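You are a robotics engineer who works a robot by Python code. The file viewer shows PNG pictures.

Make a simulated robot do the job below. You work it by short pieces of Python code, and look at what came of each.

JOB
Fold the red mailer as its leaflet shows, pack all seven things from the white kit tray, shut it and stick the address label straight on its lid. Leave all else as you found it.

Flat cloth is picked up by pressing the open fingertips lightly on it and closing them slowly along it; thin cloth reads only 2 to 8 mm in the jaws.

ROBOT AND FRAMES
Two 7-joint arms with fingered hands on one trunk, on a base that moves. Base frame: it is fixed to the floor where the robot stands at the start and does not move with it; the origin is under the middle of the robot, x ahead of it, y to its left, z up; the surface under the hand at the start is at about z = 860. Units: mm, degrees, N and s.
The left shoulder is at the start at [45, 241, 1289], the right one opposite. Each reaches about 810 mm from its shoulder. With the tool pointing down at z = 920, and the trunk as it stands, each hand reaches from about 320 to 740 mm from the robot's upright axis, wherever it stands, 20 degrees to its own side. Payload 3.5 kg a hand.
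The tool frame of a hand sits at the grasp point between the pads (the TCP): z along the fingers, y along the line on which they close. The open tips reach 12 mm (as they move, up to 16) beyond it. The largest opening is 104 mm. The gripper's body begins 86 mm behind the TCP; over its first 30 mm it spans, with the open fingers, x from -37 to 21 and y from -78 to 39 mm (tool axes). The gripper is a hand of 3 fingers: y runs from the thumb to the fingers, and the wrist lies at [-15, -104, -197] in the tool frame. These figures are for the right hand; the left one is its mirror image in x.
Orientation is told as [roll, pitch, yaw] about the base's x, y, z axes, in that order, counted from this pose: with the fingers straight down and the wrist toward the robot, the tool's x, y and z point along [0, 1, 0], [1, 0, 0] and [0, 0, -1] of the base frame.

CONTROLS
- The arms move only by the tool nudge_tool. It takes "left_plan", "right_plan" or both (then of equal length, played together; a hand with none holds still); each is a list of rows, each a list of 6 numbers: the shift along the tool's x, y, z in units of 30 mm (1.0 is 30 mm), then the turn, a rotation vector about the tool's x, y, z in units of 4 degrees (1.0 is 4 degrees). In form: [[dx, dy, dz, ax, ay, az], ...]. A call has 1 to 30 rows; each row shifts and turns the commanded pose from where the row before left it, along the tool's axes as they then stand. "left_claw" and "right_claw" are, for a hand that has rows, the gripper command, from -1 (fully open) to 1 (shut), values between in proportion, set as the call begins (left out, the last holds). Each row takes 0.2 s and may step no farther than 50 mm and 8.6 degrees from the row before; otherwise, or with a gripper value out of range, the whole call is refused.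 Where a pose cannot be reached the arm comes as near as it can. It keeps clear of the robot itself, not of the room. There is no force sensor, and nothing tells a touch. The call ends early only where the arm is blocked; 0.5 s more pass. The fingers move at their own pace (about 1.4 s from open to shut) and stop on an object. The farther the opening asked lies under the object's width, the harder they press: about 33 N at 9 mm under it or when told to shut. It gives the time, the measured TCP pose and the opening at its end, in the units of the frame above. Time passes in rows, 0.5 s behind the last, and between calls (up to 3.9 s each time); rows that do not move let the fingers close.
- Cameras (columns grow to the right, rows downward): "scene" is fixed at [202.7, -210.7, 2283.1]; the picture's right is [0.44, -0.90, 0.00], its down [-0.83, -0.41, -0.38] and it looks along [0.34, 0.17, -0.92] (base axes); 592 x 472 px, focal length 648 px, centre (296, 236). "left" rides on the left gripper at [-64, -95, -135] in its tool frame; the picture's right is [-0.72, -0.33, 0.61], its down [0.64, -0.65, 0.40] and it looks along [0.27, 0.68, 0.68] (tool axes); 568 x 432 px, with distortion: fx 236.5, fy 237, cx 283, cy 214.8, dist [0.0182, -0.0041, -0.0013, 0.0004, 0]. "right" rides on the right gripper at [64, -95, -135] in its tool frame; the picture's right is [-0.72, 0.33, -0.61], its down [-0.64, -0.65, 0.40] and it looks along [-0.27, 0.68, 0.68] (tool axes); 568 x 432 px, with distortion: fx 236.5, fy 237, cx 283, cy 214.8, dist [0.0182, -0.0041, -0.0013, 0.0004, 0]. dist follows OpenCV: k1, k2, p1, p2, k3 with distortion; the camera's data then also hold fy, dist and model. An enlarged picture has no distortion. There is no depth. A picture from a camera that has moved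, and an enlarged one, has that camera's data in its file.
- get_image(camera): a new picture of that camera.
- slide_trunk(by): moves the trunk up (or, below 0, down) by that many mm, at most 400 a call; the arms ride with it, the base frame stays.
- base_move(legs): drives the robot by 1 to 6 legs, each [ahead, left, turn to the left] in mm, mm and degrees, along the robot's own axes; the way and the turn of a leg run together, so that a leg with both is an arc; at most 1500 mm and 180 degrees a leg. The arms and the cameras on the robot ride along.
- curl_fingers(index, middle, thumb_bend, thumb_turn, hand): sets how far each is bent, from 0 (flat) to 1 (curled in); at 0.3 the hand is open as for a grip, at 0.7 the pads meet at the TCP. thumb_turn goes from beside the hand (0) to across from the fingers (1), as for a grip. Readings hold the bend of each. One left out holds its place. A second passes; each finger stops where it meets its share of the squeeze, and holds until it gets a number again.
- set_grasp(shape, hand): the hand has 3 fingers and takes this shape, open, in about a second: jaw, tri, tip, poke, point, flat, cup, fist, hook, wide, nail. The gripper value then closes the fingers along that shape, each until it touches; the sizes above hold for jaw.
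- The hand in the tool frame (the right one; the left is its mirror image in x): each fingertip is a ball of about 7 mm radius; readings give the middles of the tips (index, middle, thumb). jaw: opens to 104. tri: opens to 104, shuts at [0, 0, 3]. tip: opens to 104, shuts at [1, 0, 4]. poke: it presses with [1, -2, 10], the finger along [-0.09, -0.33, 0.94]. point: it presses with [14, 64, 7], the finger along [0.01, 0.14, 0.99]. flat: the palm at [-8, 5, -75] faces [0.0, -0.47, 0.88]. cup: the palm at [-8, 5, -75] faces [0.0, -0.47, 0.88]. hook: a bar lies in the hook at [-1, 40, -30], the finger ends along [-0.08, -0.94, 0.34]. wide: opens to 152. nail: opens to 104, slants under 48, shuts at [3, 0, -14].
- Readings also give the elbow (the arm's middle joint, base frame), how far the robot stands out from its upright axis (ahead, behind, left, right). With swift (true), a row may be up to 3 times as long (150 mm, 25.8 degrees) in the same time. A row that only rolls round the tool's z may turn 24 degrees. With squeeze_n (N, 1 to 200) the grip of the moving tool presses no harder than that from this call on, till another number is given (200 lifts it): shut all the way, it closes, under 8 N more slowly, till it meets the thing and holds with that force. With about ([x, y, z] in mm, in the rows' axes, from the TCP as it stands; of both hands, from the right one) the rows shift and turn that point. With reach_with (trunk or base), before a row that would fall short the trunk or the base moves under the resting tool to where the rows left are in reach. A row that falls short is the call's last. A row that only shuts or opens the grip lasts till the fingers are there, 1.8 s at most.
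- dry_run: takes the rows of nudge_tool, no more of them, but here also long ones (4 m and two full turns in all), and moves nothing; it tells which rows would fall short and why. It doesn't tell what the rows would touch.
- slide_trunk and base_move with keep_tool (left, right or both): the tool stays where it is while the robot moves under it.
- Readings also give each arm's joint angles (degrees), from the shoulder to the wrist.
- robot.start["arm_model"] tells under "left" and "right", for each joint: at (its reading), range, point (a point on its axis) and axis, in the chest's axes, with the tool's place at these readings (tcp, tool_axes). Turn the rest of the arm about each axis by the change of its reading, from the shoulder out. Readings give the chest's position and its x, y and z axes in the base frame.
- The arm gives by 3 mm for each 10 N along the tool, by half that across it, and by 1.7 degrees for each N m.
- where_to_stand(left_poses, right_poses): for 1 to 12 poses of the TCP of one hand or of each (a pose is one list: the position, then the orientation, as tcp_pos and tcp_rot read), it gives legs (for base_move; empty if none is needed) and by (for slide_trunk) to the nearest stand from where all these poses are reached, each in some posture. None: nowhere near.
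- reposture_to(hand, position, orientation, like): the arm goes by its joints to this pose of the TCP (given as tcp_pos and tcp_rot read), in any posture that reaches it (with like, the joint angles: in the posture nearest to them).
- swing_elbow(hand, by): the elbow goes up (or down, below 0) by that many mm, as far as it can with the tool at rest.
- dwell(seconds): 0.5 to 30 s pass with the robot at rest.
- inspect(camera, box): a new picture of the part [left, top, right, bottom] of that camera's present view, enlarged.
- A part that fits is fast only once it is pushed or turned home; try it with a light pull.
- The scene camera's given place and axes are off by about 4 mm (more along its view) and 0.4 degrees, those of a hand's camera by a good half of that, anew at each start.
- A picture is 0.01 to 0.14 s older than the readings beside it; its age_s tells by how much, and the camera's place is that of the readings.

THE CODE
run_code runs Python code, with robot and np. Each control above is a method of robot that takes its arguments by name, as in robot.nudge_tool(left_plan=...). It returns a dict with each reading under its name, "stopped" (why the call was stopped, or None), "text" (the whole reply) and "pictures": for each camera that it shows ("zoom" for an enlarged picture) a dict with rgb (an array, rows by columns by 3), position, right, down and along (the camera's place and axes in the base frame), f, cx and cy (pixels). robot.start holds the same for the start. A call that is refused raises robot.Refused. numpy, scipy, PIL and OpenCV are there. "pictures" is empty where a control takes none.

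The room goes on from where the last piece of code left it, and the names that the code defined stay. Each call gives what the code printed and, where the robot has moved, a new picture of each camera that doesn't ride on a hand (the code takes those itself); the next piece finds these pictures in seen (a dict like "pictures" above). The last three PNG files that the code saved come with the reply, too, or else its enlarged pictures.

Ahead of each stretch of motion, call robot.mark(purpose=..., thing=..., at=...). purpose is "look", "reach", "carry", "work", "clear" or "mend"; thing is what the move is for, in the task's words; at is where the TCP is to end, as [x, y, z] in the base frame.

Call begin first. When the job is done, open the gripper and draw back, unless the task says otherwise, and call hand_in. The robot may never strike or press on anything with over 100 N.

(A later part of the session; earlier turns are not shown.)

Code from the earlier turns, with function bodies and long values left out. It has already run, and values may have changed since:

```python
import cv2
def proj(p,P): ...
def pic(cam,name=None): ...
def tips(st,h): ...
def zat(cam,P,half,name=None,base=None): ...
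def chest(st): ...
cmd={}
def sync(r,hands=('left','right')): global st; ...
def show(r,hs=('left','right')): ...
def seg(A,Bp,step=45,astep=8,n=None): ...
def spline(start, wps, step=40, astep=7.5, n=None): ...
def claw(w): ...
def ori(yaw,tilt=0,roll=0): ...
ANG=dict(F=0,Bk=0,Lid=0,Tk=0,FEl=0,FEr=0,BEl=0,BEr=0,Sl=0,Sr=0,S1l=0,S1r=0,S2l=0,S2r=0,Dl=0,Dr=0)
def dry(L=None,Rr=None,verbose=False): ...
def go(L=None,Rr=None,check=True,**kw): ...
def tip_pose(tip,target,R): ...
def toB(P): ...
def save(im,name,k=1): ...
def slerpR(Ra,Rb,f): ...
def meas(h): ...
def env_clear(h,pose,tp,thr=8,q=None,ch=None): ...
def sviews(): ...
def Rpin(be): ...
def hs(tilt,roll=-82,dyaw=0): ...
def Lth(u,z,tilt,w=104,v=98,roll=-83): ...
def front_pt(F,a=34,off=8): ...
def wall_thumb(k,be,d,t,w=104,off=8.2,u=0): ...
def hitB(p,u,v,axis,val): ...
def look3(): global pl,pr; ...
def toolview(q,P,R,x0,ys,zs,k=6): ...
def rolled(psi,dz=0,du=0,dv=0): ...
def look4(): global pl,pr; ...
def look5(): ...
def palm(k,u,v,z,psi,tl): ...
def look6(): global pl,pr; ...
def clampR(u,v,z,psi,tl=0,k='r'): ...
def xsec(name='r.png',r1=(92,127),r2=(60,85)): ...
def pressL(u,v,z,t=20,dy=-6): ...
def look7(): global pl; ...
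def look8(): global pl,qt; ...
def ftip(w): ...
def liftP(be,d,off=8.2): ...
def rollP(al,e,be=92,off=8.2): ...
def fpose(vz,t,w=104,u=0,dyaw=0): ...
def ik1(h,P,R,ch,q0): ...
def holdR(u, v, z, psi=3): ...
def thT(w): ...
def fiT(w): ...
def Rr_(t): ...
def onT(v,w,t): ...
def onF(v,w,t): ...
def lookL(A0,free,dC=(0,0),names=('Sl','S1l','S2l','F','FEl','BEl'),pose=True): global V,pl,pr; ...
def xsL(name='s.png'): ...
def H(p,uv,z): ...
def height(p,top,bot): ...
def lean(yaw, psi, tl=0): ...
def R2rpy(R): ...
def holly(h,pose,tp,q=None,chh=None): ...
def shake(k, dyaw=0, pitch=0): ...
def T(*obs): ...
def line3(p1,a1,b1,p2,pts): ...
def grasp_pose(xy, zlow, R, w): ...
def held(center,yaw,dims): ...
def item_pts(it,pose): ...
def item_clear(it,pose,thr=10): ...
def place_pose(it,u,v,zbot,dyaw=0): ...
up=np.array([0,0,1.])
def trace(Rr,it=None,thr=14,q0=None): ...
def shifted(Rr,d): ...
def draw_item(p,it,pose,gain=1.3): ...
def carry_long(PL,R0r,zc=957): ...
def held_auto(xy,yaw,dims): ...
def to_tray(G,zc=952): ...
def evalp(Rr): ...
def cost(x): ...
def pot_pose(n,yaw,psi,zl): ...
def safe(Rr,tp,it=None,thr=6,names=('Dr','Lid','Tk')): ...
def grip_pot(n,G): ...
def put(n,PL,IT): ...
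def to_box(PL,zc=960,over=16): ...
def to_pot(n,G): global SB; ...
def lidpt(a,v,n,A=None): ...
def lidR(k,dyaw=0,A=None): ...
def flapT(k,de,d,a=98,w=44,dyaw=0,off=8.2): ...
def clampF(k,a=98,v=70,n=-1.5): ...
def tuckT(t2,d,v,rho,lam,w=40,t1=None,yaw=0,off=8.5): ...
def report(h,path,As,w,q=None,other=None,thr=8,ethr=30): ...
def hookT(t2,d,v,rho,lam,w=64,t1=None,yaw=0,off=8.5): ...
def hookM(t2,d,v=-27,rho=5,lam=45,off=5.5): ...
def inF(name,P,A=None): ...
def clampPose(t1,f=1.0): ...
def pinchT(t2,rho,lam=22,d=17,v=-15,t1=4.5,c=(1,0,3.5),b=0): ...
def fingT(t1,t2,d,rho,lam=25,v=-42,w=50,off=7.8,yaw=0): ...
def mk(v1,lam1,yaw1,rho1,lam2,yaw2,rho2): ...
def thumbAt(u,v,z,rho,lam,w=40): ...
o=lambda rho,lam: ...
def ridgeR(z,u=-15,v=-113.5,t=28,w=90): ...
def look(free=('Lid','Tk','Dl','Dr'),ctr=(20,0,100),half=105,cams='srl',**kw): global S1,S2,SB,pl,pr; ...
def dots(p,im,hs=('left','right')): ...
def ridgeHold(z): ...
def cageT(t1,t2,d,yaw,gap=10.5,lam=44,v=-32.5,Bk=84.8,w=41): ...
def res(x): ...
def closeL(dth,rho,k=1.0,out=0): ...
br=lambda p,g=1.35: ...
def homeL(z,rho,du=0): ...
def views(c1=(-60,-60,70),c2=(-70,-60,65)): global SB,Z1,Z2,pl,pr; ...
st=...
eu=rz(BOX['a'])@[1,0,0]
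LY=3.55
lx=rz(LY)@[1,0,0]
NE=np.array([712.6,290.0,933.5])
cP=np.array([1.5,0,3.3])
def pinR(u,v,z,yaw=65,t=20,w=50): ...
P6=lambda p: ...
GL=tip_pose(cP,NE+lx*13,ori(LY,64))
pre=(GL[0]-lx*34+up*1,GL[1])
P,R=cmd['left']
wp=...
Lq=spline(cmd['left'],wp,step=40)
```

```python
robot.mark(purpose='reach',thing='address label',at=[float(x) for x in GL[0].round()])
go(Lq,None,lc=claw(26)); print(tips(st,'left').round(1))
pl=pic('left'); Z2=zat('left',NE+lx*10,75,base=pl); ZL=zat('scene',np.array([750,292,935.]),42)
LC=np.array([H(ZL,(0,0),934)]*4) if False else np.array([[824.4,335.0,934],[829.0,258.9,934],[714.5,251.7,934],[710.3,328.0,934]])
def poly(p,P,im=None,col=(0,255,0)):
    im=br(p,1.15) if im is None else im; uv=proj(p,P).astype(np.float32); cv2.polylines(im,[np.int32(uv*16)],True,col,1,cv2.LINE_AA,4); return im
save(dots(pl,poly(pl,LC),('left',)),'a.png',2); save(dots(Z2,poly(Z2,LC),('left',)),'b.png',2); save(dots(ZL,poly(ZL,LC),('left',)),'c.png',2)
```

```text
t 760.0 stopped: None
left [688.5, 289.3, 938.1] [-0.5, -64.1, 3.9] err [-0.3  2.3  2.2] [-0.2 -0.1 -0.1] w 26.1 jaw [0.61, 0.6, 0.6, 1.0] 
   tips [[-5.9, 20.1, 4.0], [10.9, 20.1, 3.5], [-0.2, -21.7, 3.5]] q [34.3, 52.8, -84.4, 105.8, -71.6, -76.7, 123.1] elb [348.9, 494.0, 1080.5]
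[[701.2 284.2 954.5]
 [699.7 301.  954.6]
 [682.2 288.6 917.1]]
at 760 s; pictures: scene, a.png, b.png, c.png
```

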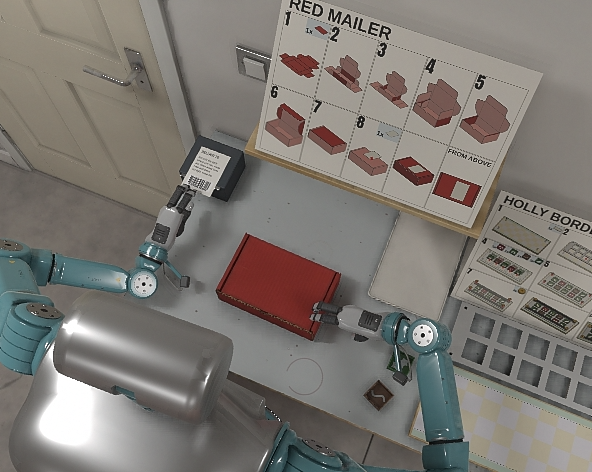

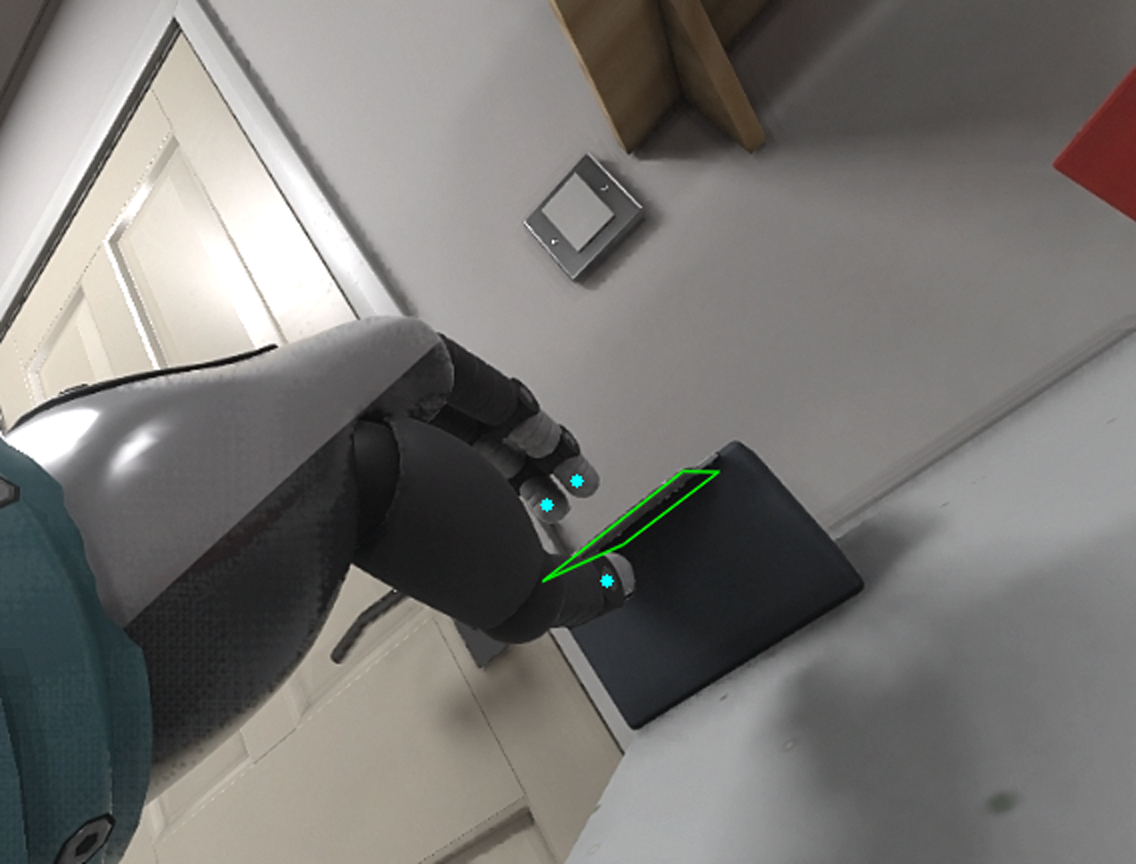

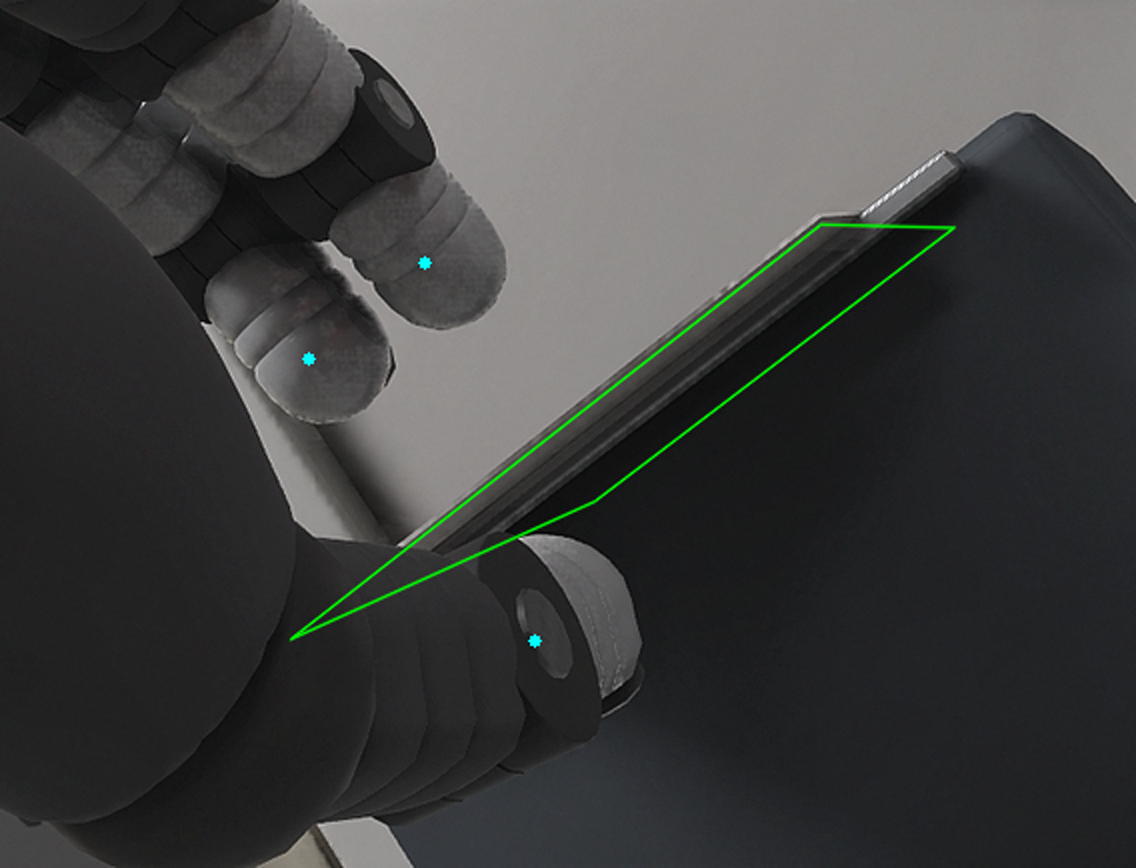

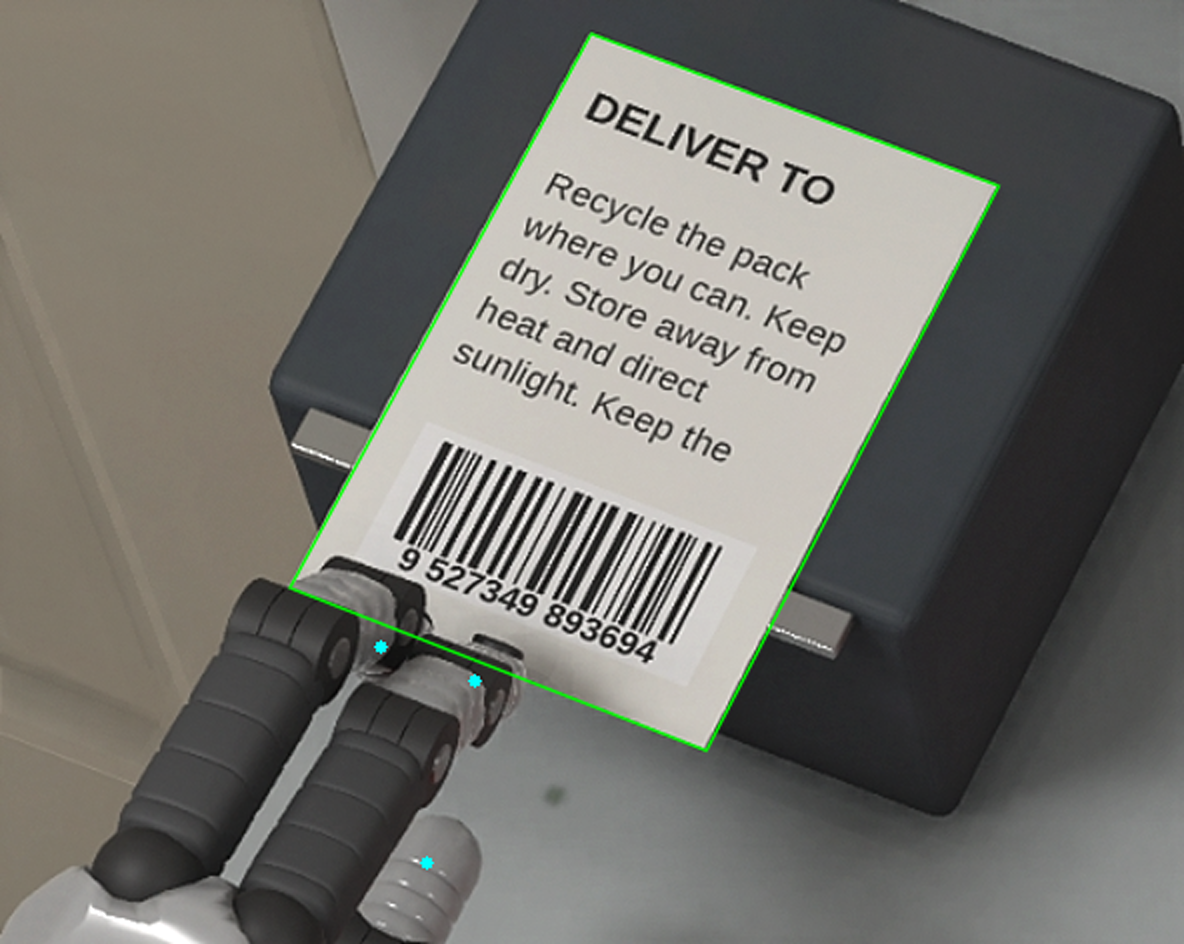

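```python
NE=np.array([712.4,289.9,934.7]); e=np.array(st['left_tcp_pos'])-cmd['left'][0]
GL=tip_pose([2.0,-0.6,3.6],NE+lx*13,ori(LY,64)); G2=(GL[0]-e*0.8,GL[1])
go(seg(cmd['left'],G2,n=2),None); tp=tips(st,'left'); print(tp.round(1),'pinch centre',((tp[:2].mean(0)+tp[2])/2).round(1),'aim',(NE+lx*13).round(1))
pl=pic('left'); Z2=zat('left',NE+lx*10,60,base=pl); save(dots(Z2,poly(Z2,LC),('left',)),'b.png',2)
```

```text
t 760.9 stopped: None
left [721.4, 288.3, 938.0] [-0.4, -64.1, 4.0] err [-1.4  1.6  2.9] [-0.2 -0.1  0.1] w 26.1 jaw [0.61, 0.6, 0.6, 1.0] 
   tips [[-5.9, 20.1, 4.0], [10.9, 20.1, 3.5], [-0.2, -21.7, 3.5]] q [38.2, 50.1, -84.3, 100.2, -69.2, -73.4, 124.8] elb [365.5, 483.1, 1079.9]
[[734.1 283.2 954.4]
 [732.6 300.  954.5]
 [715.1 287.6 917. ]] pinch centre [724.2 289.6 935.7] aim [725.4 290.7 934.7]
at 761 s; pictures: scene, b.png
```

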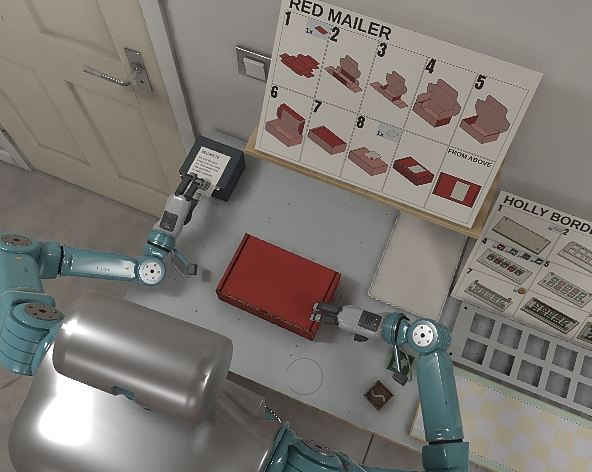

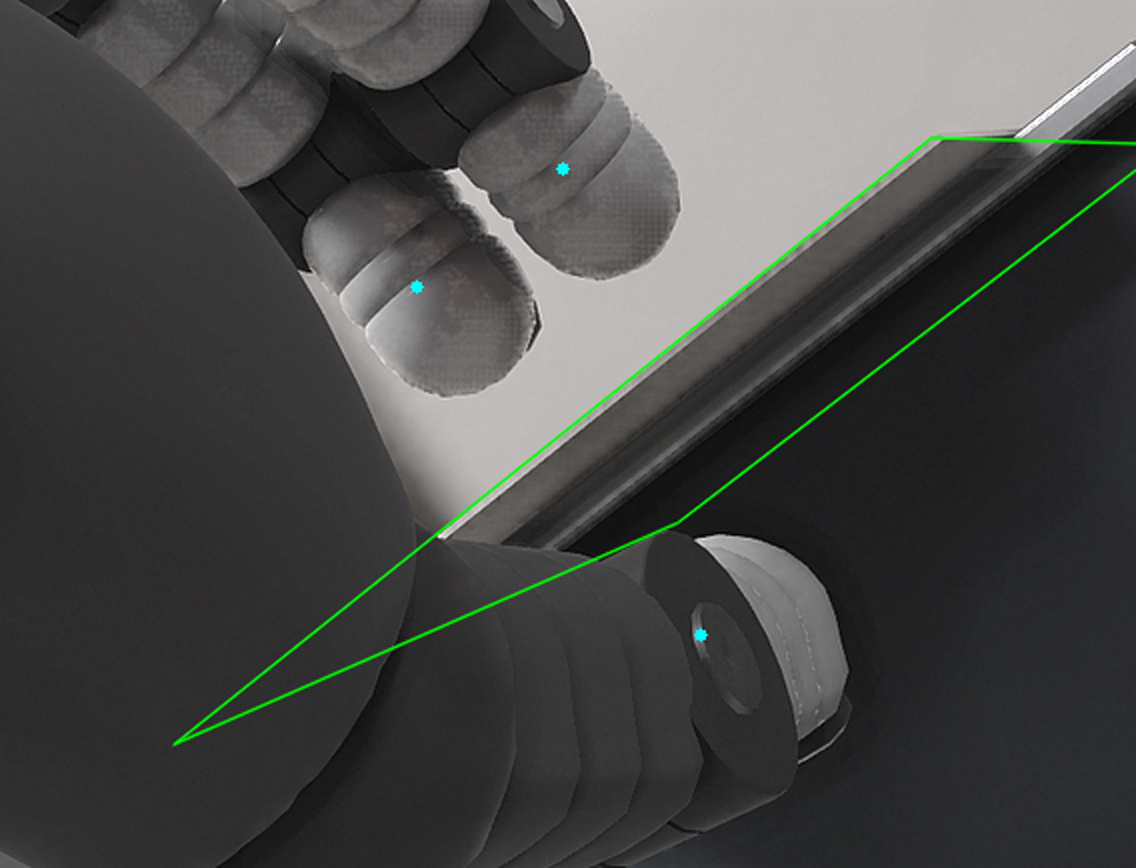

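```python
go([(cmd['left'][0]+lx*1.5,cmd['left'][1])],None,lc=1,squeeze_n=12); tp=tips(st,'left'); print(tp.round(1))
pl=pic('left'); Z2=zat('left',NE+lx*20,75,base=pl); save(poly(Z2,LC),'b.png',2)
ZL=zat('scene',np.array([750,292,935.]),42); save(poly(ZL,LC),'c.png',2)
```

```text
t 761.7 stopped: None
left [723.2, 289.1, 936.5] [-0.3, -64.0, 3.8] err [-1.   2.3  1.4] [-0.1 -0.  -0. ] w 12.1 jaw [0.66, 0.66, 0.65, 1.0] 
   tips [[-5.9, 11.1, 4.0], [10.7, 12.4, 3.7], [-0.4, -14.2, 2.3]] q [38.3, 50.0, -84.3, 100.1, -69.1, -73.2, 124.9] elb [365.5, 483.1, 1079.9]
[[732.  283.8 944.7]
 [731.3 300.3 946. ]
 [719.1 288.4 922.7]]
at 762 s; pictures: scene, b.png, c.png
```

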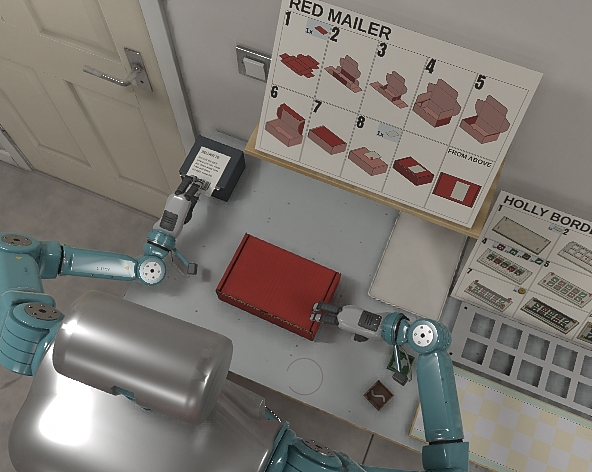

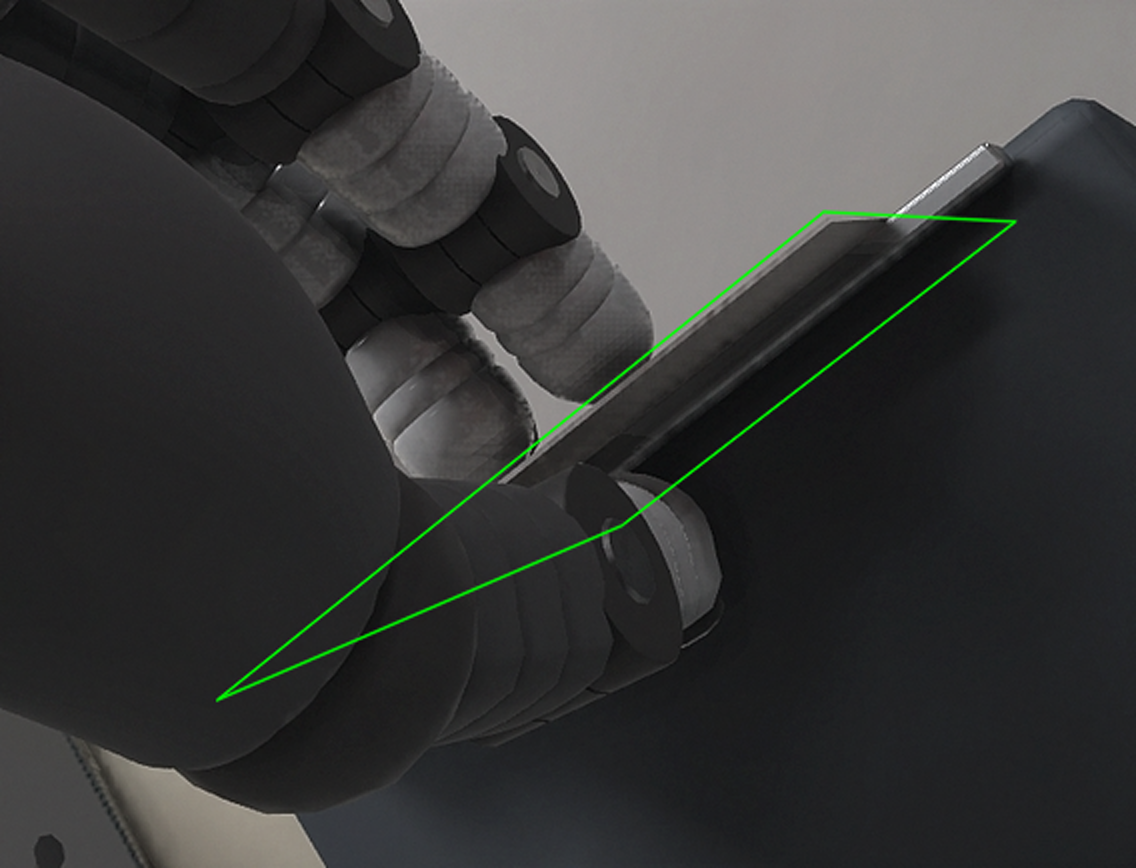

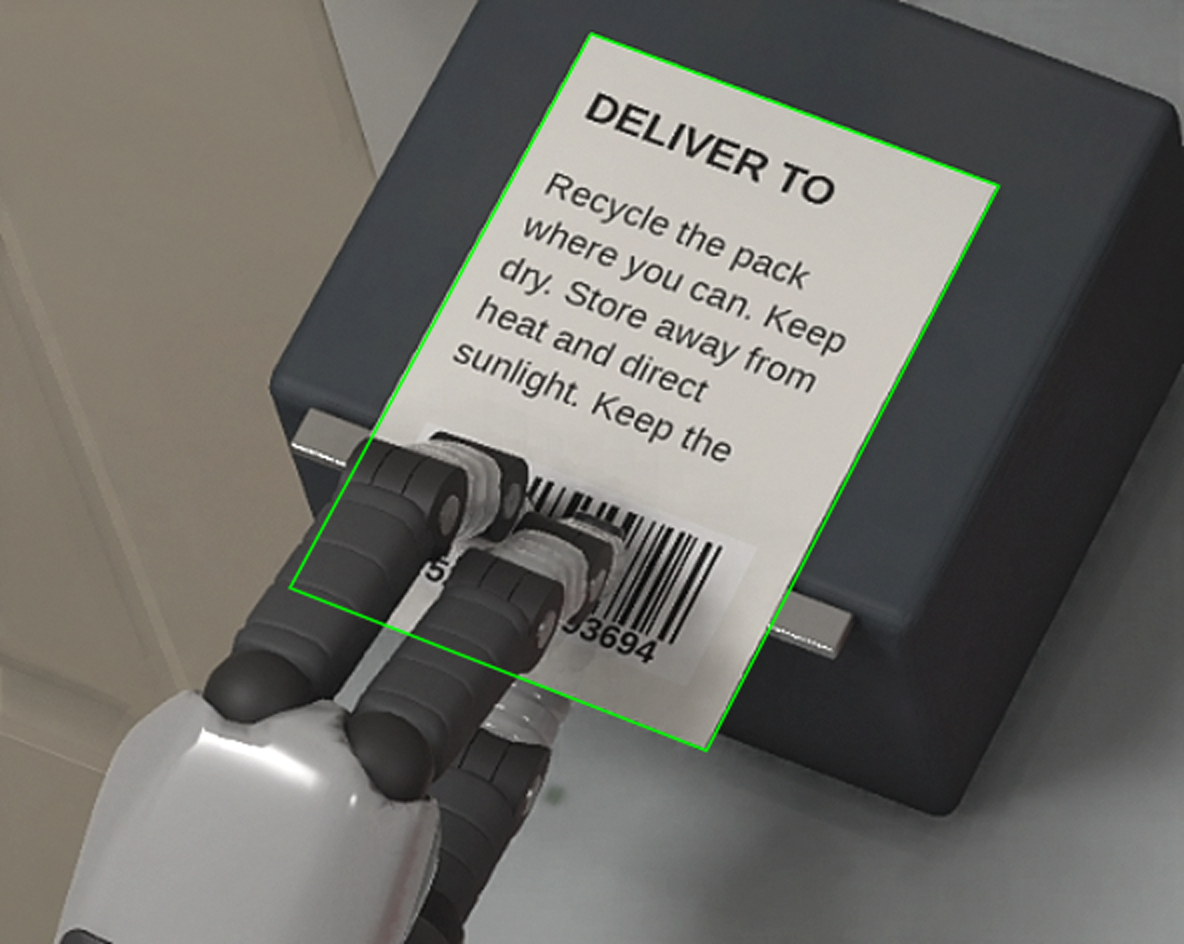

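```python
go([cmd['left']]*3,None); tp=tips(st,'left'); print(tp.round(1))
pl=pic('left'); Z2=zat('left',NE+lx*20,75,base=pl); save(poly(Z2,LC),'b.png',2)
ZL=zat('scene',np.array([750,292,935.]),42); save(poly(ZL,LC),'c.png',2)
```

```text
t 762.9 stopped: None
left [724.3, 288.4, 937.4] [-0.4, -64.4, 4.0] err [0.1 1.6 2.3] [-0.1 -0.4  0.1] w 0.0 jaw [0.7, 0.7, 0.69, 1.0] 
   tips [[-7.1, 4.9, 4.0], [12.5, 6.2, 3.9], [0.4, -7.3, 1.8]] q [38.4, 50.0, -84.2, 100.1, -69.3, -73.3, 124.9] elb [365.5, 483.1, 1079.9]
[[730.5 281.7 940.1]
 [729.7 301.3 941.3]
 [722.7 288.7 930. ]]
at 763 s; pictures: scene, b.png, c.png
```

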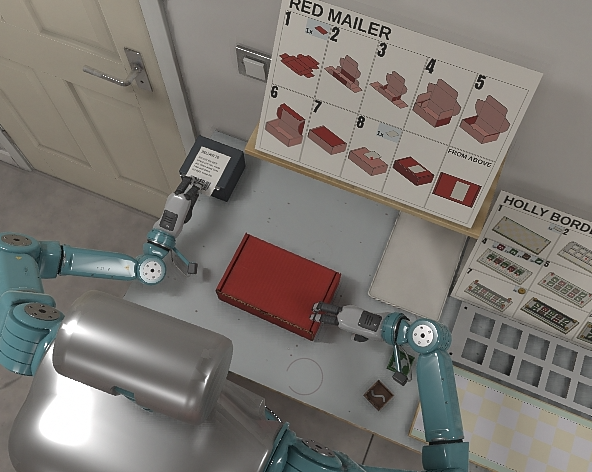

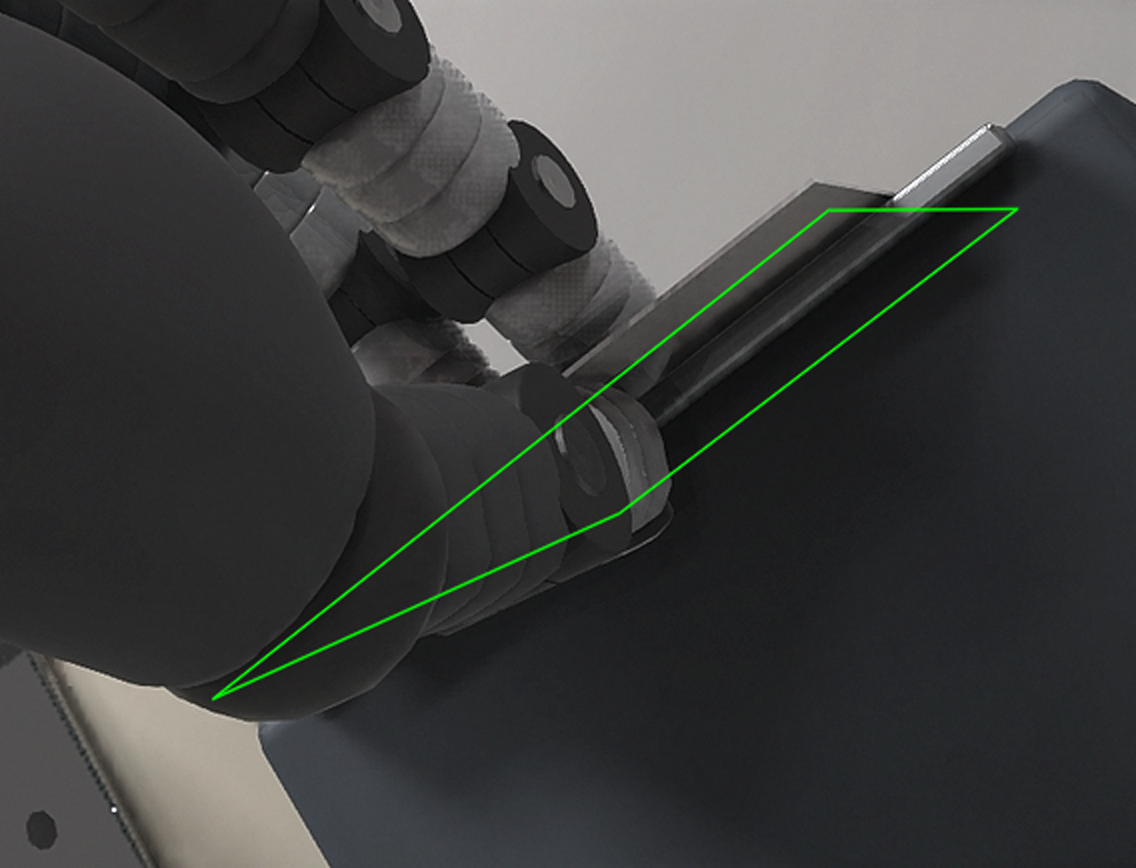

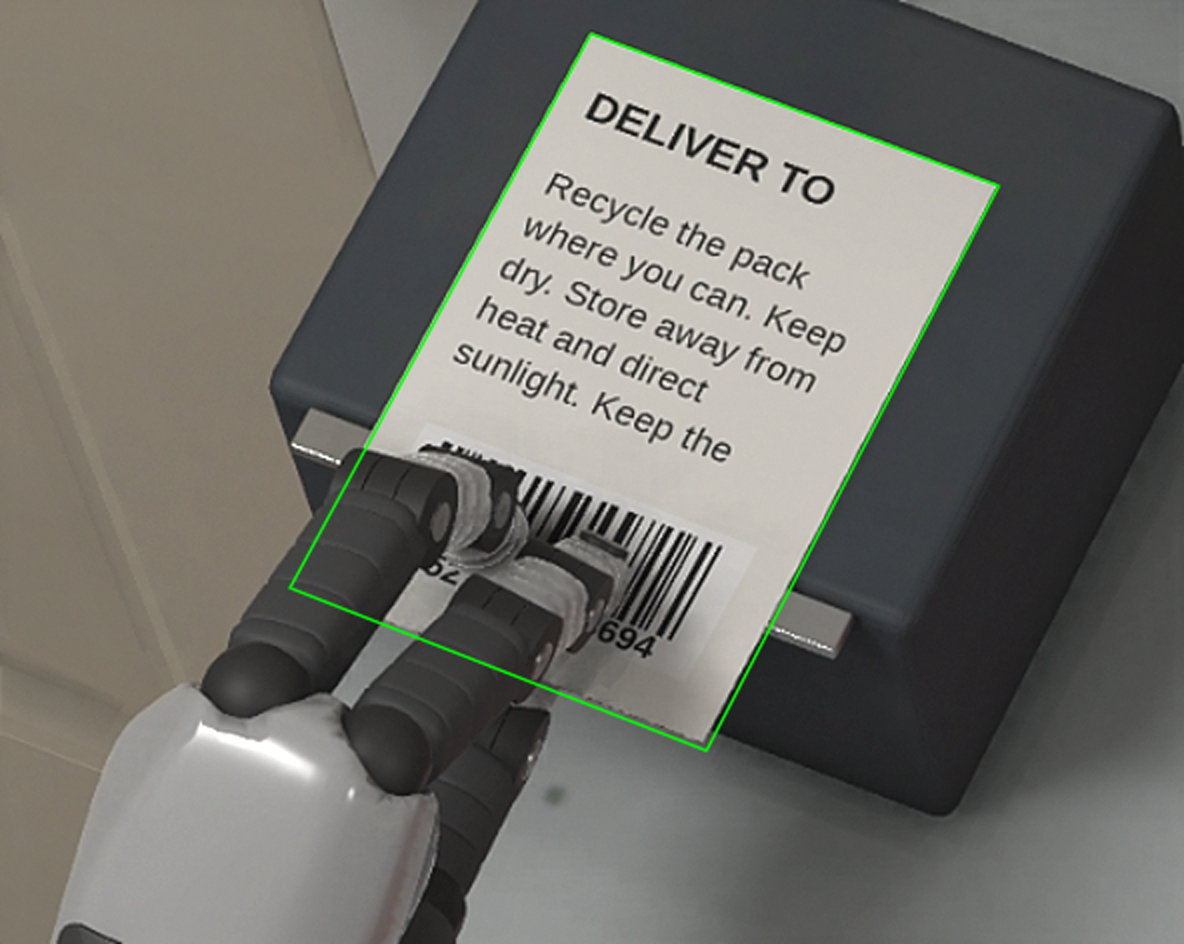

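```python
P0,R0L=cmd['left']
peel=lambda h:(P0+up*h+lx*h*0.27,R0L)
robot.mark(purpose='work',thing='peel the address label off its dispenser',at=[float(x) for x in peel(70)[0].round()])
go([peel(h) for h in (5,11,18,26,34)],None)
pl=pic('left'); Z2=zat('left',NE+lx*35+up*15,95,base=pl); save(br(Z2,1.5),'b.png',2)
ZL=zat('scene',np.array([760,292,945.]),42); save(poly(ZL,LC),'c.png',2)
pr=pic('right'); Z1=zat('right',NE+lx*50+up*15,60,base=pr); save(br(Z1,1.2),'a.png',2)
```

```text
t 764.4 stopped: None
left [732.6, 287.9, 971.6] [-0.3, -64.0, 3.8] err [-0.8  0.5  2.5] [-0.1 -0.  -0. ] w 0.0 jaw [0.71, 0.71, 0.69, 1.0] 
   tips [[-6.9, 4.1, 4.1], [11.2, 5.6, 4.3], [0.0, -5.4, 2.1]] q [40.4, 52.6, -81.8, 105.9, -65.1, -71.2, 120.1] elb [366.9, 489.7, 1096.1]
at 764 s; pictures: scene, b.png, c.png, a.png
```

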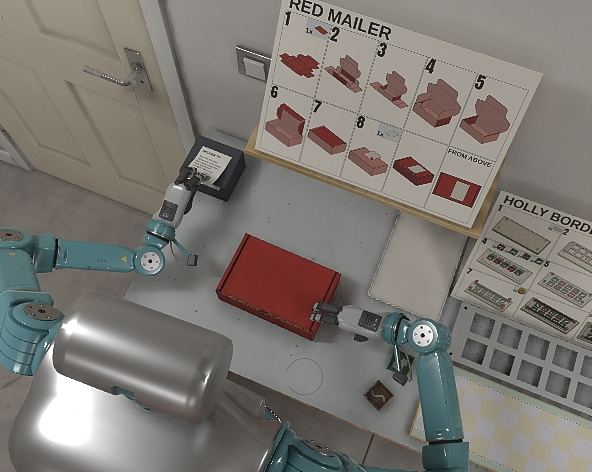

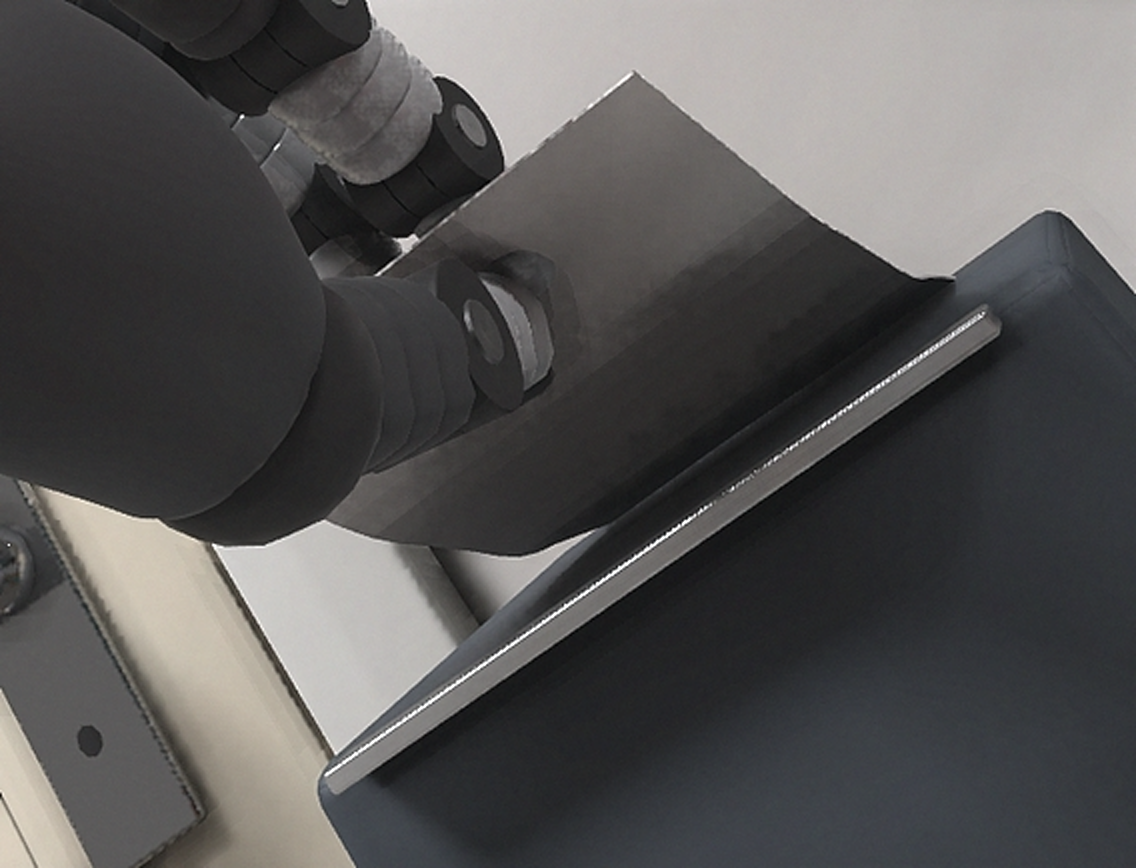

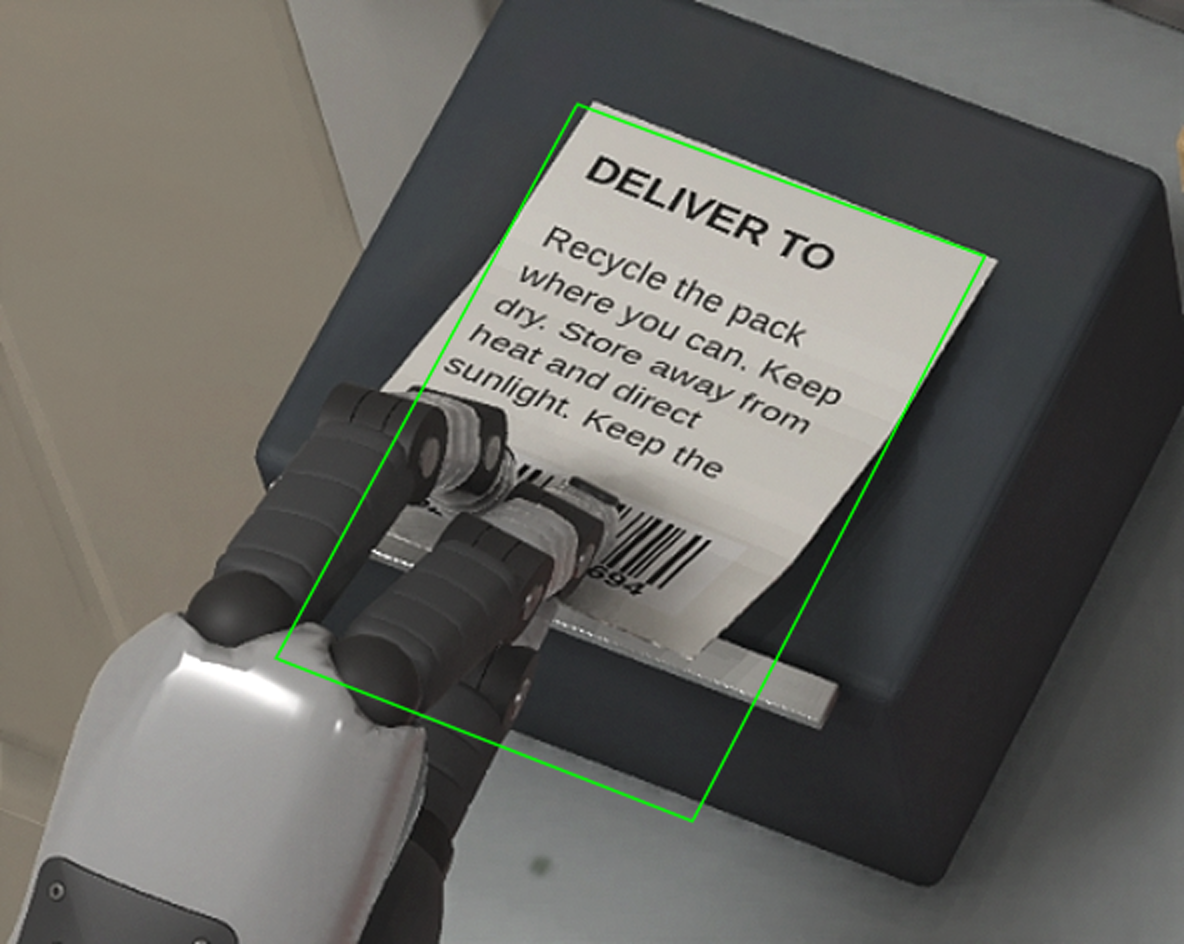

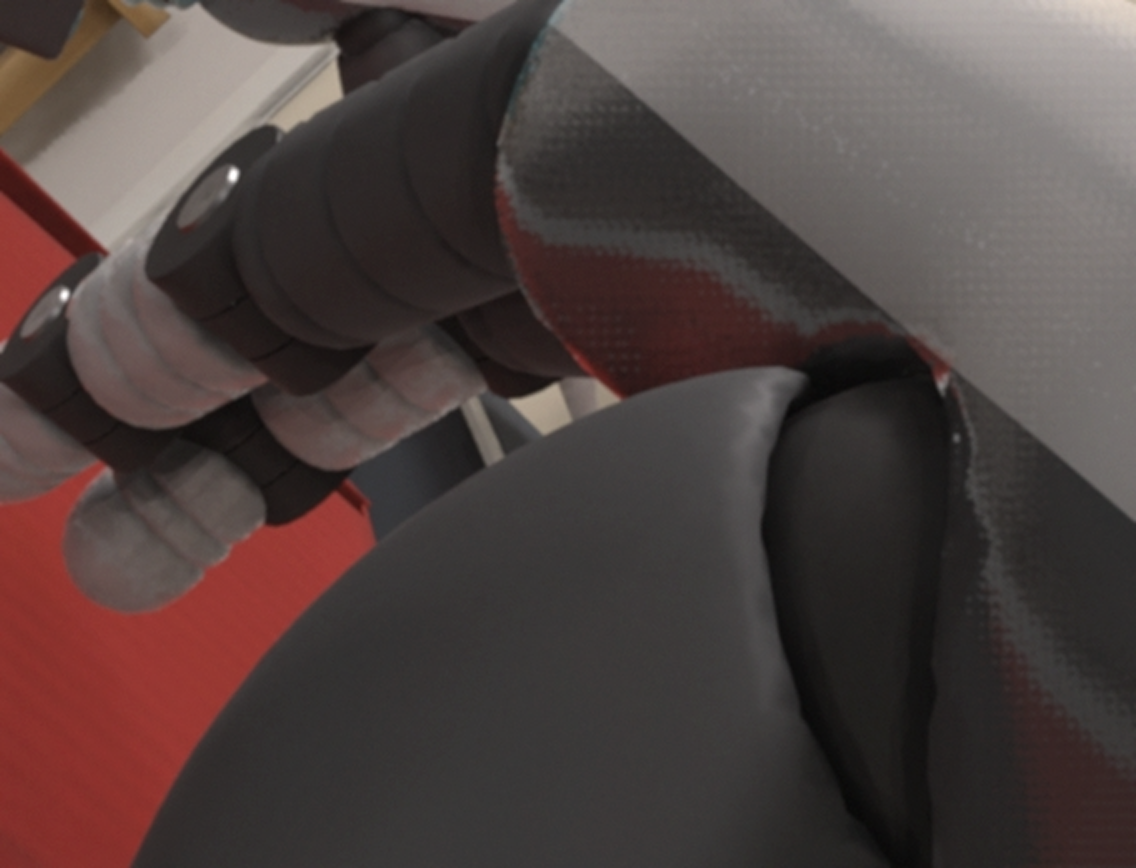

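```python
P,R=cmd['left']; Rc_=ori(LY,70)
Lq=spline(cmd['left'],[(P+up*26+lx*6,R),(P+up*52+lx*2,slerpR(R,Rc_,0.5)),(P+up*66-lx*22,Rc_)],step=22)
robot.mark(purpose='carry',thing='address label',at=[557.,-4.,950.])
go(Lq,None)
pl=pic('left'); Z2=zat('left',meas('left')[0]+lx*35-up*25,110,base=pl); save(br(Z2,1.4),'b.png',2)
ZL=zat('scene',meas('left')[0]+lx*30-up*25,42); save(br(ZL,1.15),'c.png',2)
print(env_clear('right',meas('right'),st['right_fingertips'],thr=40))
```

```text
t 765.6 stopped: None
left [709.6, 286.7, 1036.7] [0.2, -70.1, 3.4] err [-1.9  0.7  1.6] [ 0.1 -0.1  0. ] w 0.0 jaw [0.71, 0.71, 0.69, 1.0] 
   tips [[-7.8, 2.6, 4.0], [11.2, 5.6, 4.3], [0.0, -5.4, 2.1]] q [41.2, 57.8, -80.9, 117.1, -67.1, -75.6, 115.1] elb [361.6, 512.8, 1112.5]
at 766 s; pictures: scene, b.png, c.png
```

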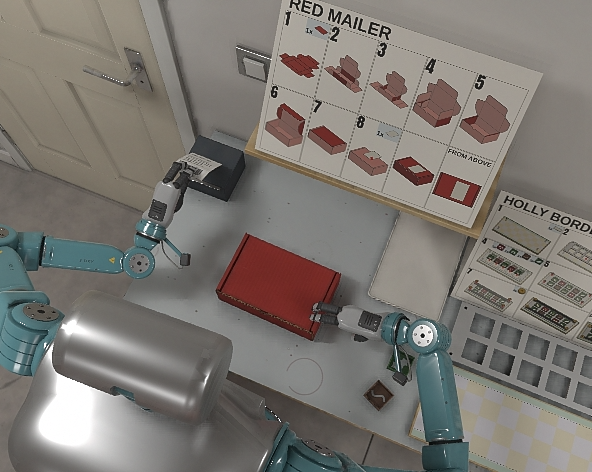

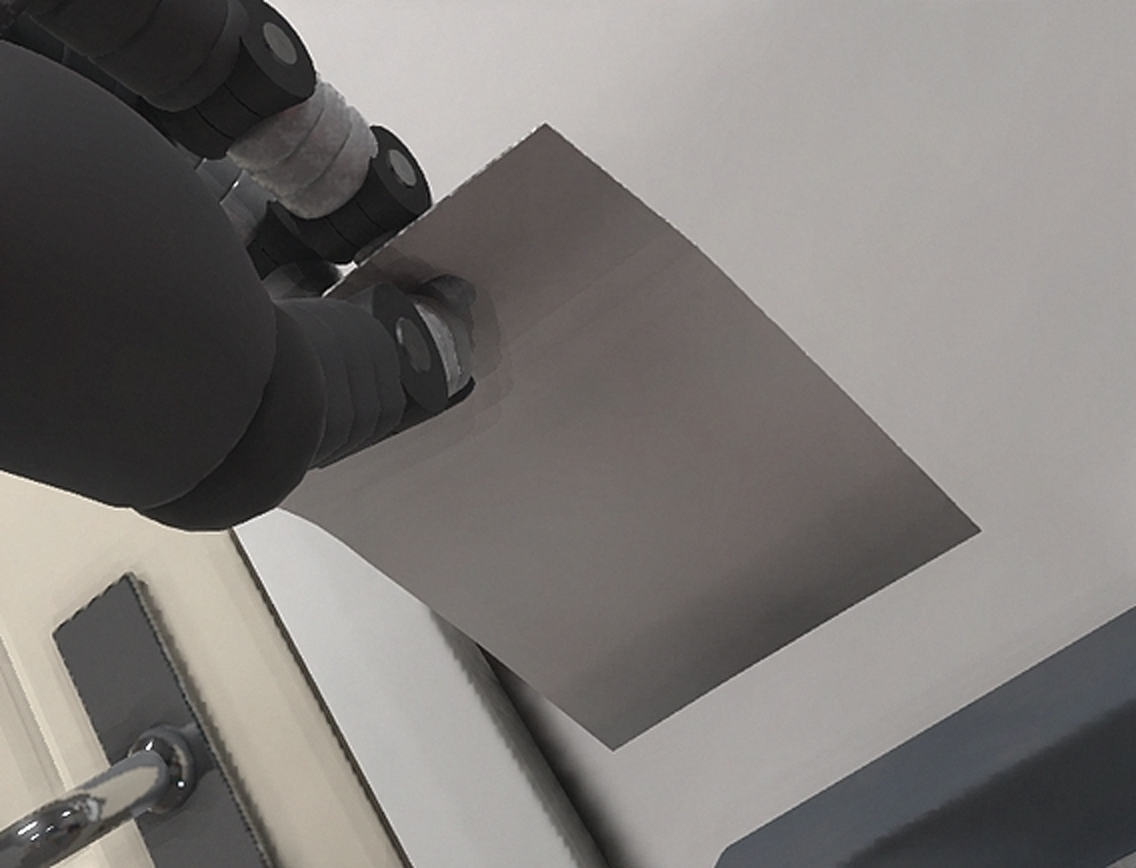

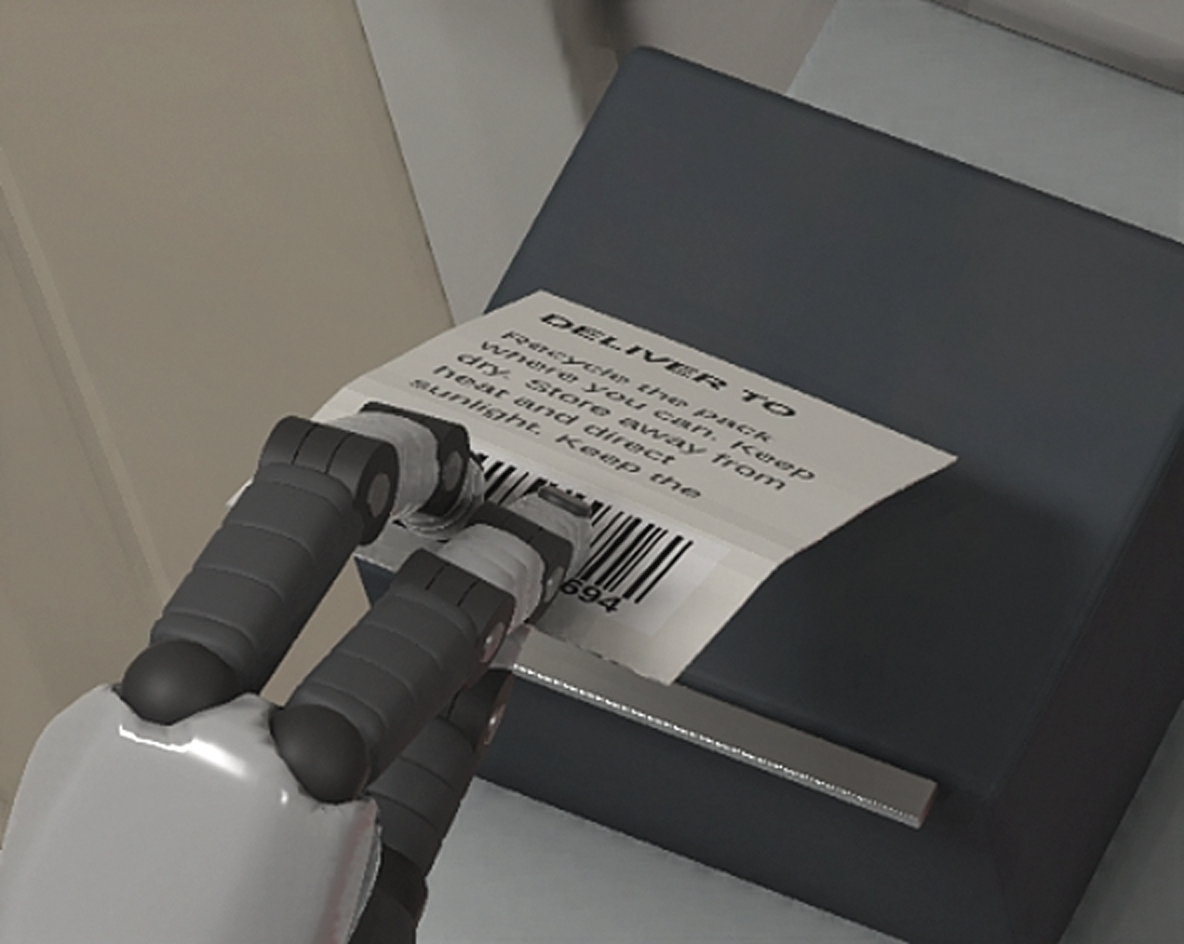

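```python
pts={'FR':T((ZL,(958,459)),(Z2,(981,531))),'FL':T((ZL,(540,290)),(Z2,(613,750))),'NR':T((ZL,(673,686)),(Z2,(546,124))),'JR':T((ZL,(783,560)),(Z2,(692,243)))}
print(pts)
```

```text
{'FR': (array([787.6, 256.2, 966.9]), [0.2, 0.2]), 'FL': (array([784.4, 332.5, 968.4]), [0.3, 0.3]), 'NR': (array([ 701.5,  250.7, 1039.8]), [0.0, 0.0]), 'JR': (array([ 735.2,  252.7, 1022.6]), [0.1, 0.1])}
at 766 s; pictures: none, as the robot has not moved
```

```python
PL,RL=meas('left'); LT={k:(v[0]-PL)@RL for k,v in pts.items()}
r=robot.base_move(legs=[[-115,0,0]],keep_tool='right'); print(r['text'][:600]); sync(r); ch=chest(st); show(st); print(ch)
```

```text
t: 768.4
left_tcp_pos: [594.6, 287.7, 1035.4]
left_tcp_rot: [0.1, -70.2, 3.4]
left_grip_width: 0.0
left_shape: jaw
left_bend: [0.71, 0.71, 0.69, 1.0]
left_fingertips: [[-6.0, 2.6, 3.5], [11.5, 4.8, 4.5], [0.0, -5.4, 2.1]]
left_joint angles: [41.2, 57.9, -80.9, 117.2, -67.2, -75.6, 115.2]
left_elbow: [243.2, 512.5, 1113.6]
right_tcp_pos: [559.7, -137.8, 945.5]
right_tcp_rot: [-0.1, -24.8, 92.7]
right_grip_width: 91.6
right_shape: jaw
right_bend: [0.35, 0.35, 0.35, 0.98]
right_fingertips: [[5.4, 52.5, 4.4], [-10.4, 51.3, 4.2], [1.0, -52.8, 2.4]]
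right_joint angles: [43.7, 35.9, -34.1, 74.8, 107.
t 768.4 stopped: None
left [594.6, 287.7, 1035.4] [0.1, -70.2, 3.4] err [0. 0. 0.] [0. 0. 0.] w 0.0 jaw [0.71, 0.71, 0.69, 1.0] 
   tips [[-6.0, 2.6, 3.5], [11.5, 4.8, 4.5], [0.0, -5.4, 2.1]] q [41.2, 57.9, -80.9, 117.2, -67.2, -75.6, 115.2] elb [243.2, 512.5, 1113.6]
right [559.7, -137.8, 945.5] [-0.1, -24.8, 92.7] err [0. 0. 0.] [0. 0. 0.] w 91.6 jaw [0.35, 0.35, 0.35, 0.98] 
   tips [[5.4, 52.5, 4.4], [-10.4, 51.3, 4.2], [1.0, -52.8, 2.4]] q [43.7, 35.9, -34.1, 74.8, 107.2, -79.9, -78.9] elb [311.8, -374.9, 1075.3]
(array([ 112.5,   30.6, 1261.2]), array([[ 1.  , -0.  ,  0.09],
       [ 0.  ,  1.  ,  0.  ],
       [-0.09, -0.  ,  1.  ]]))
at 768 s; pictures: scene
```

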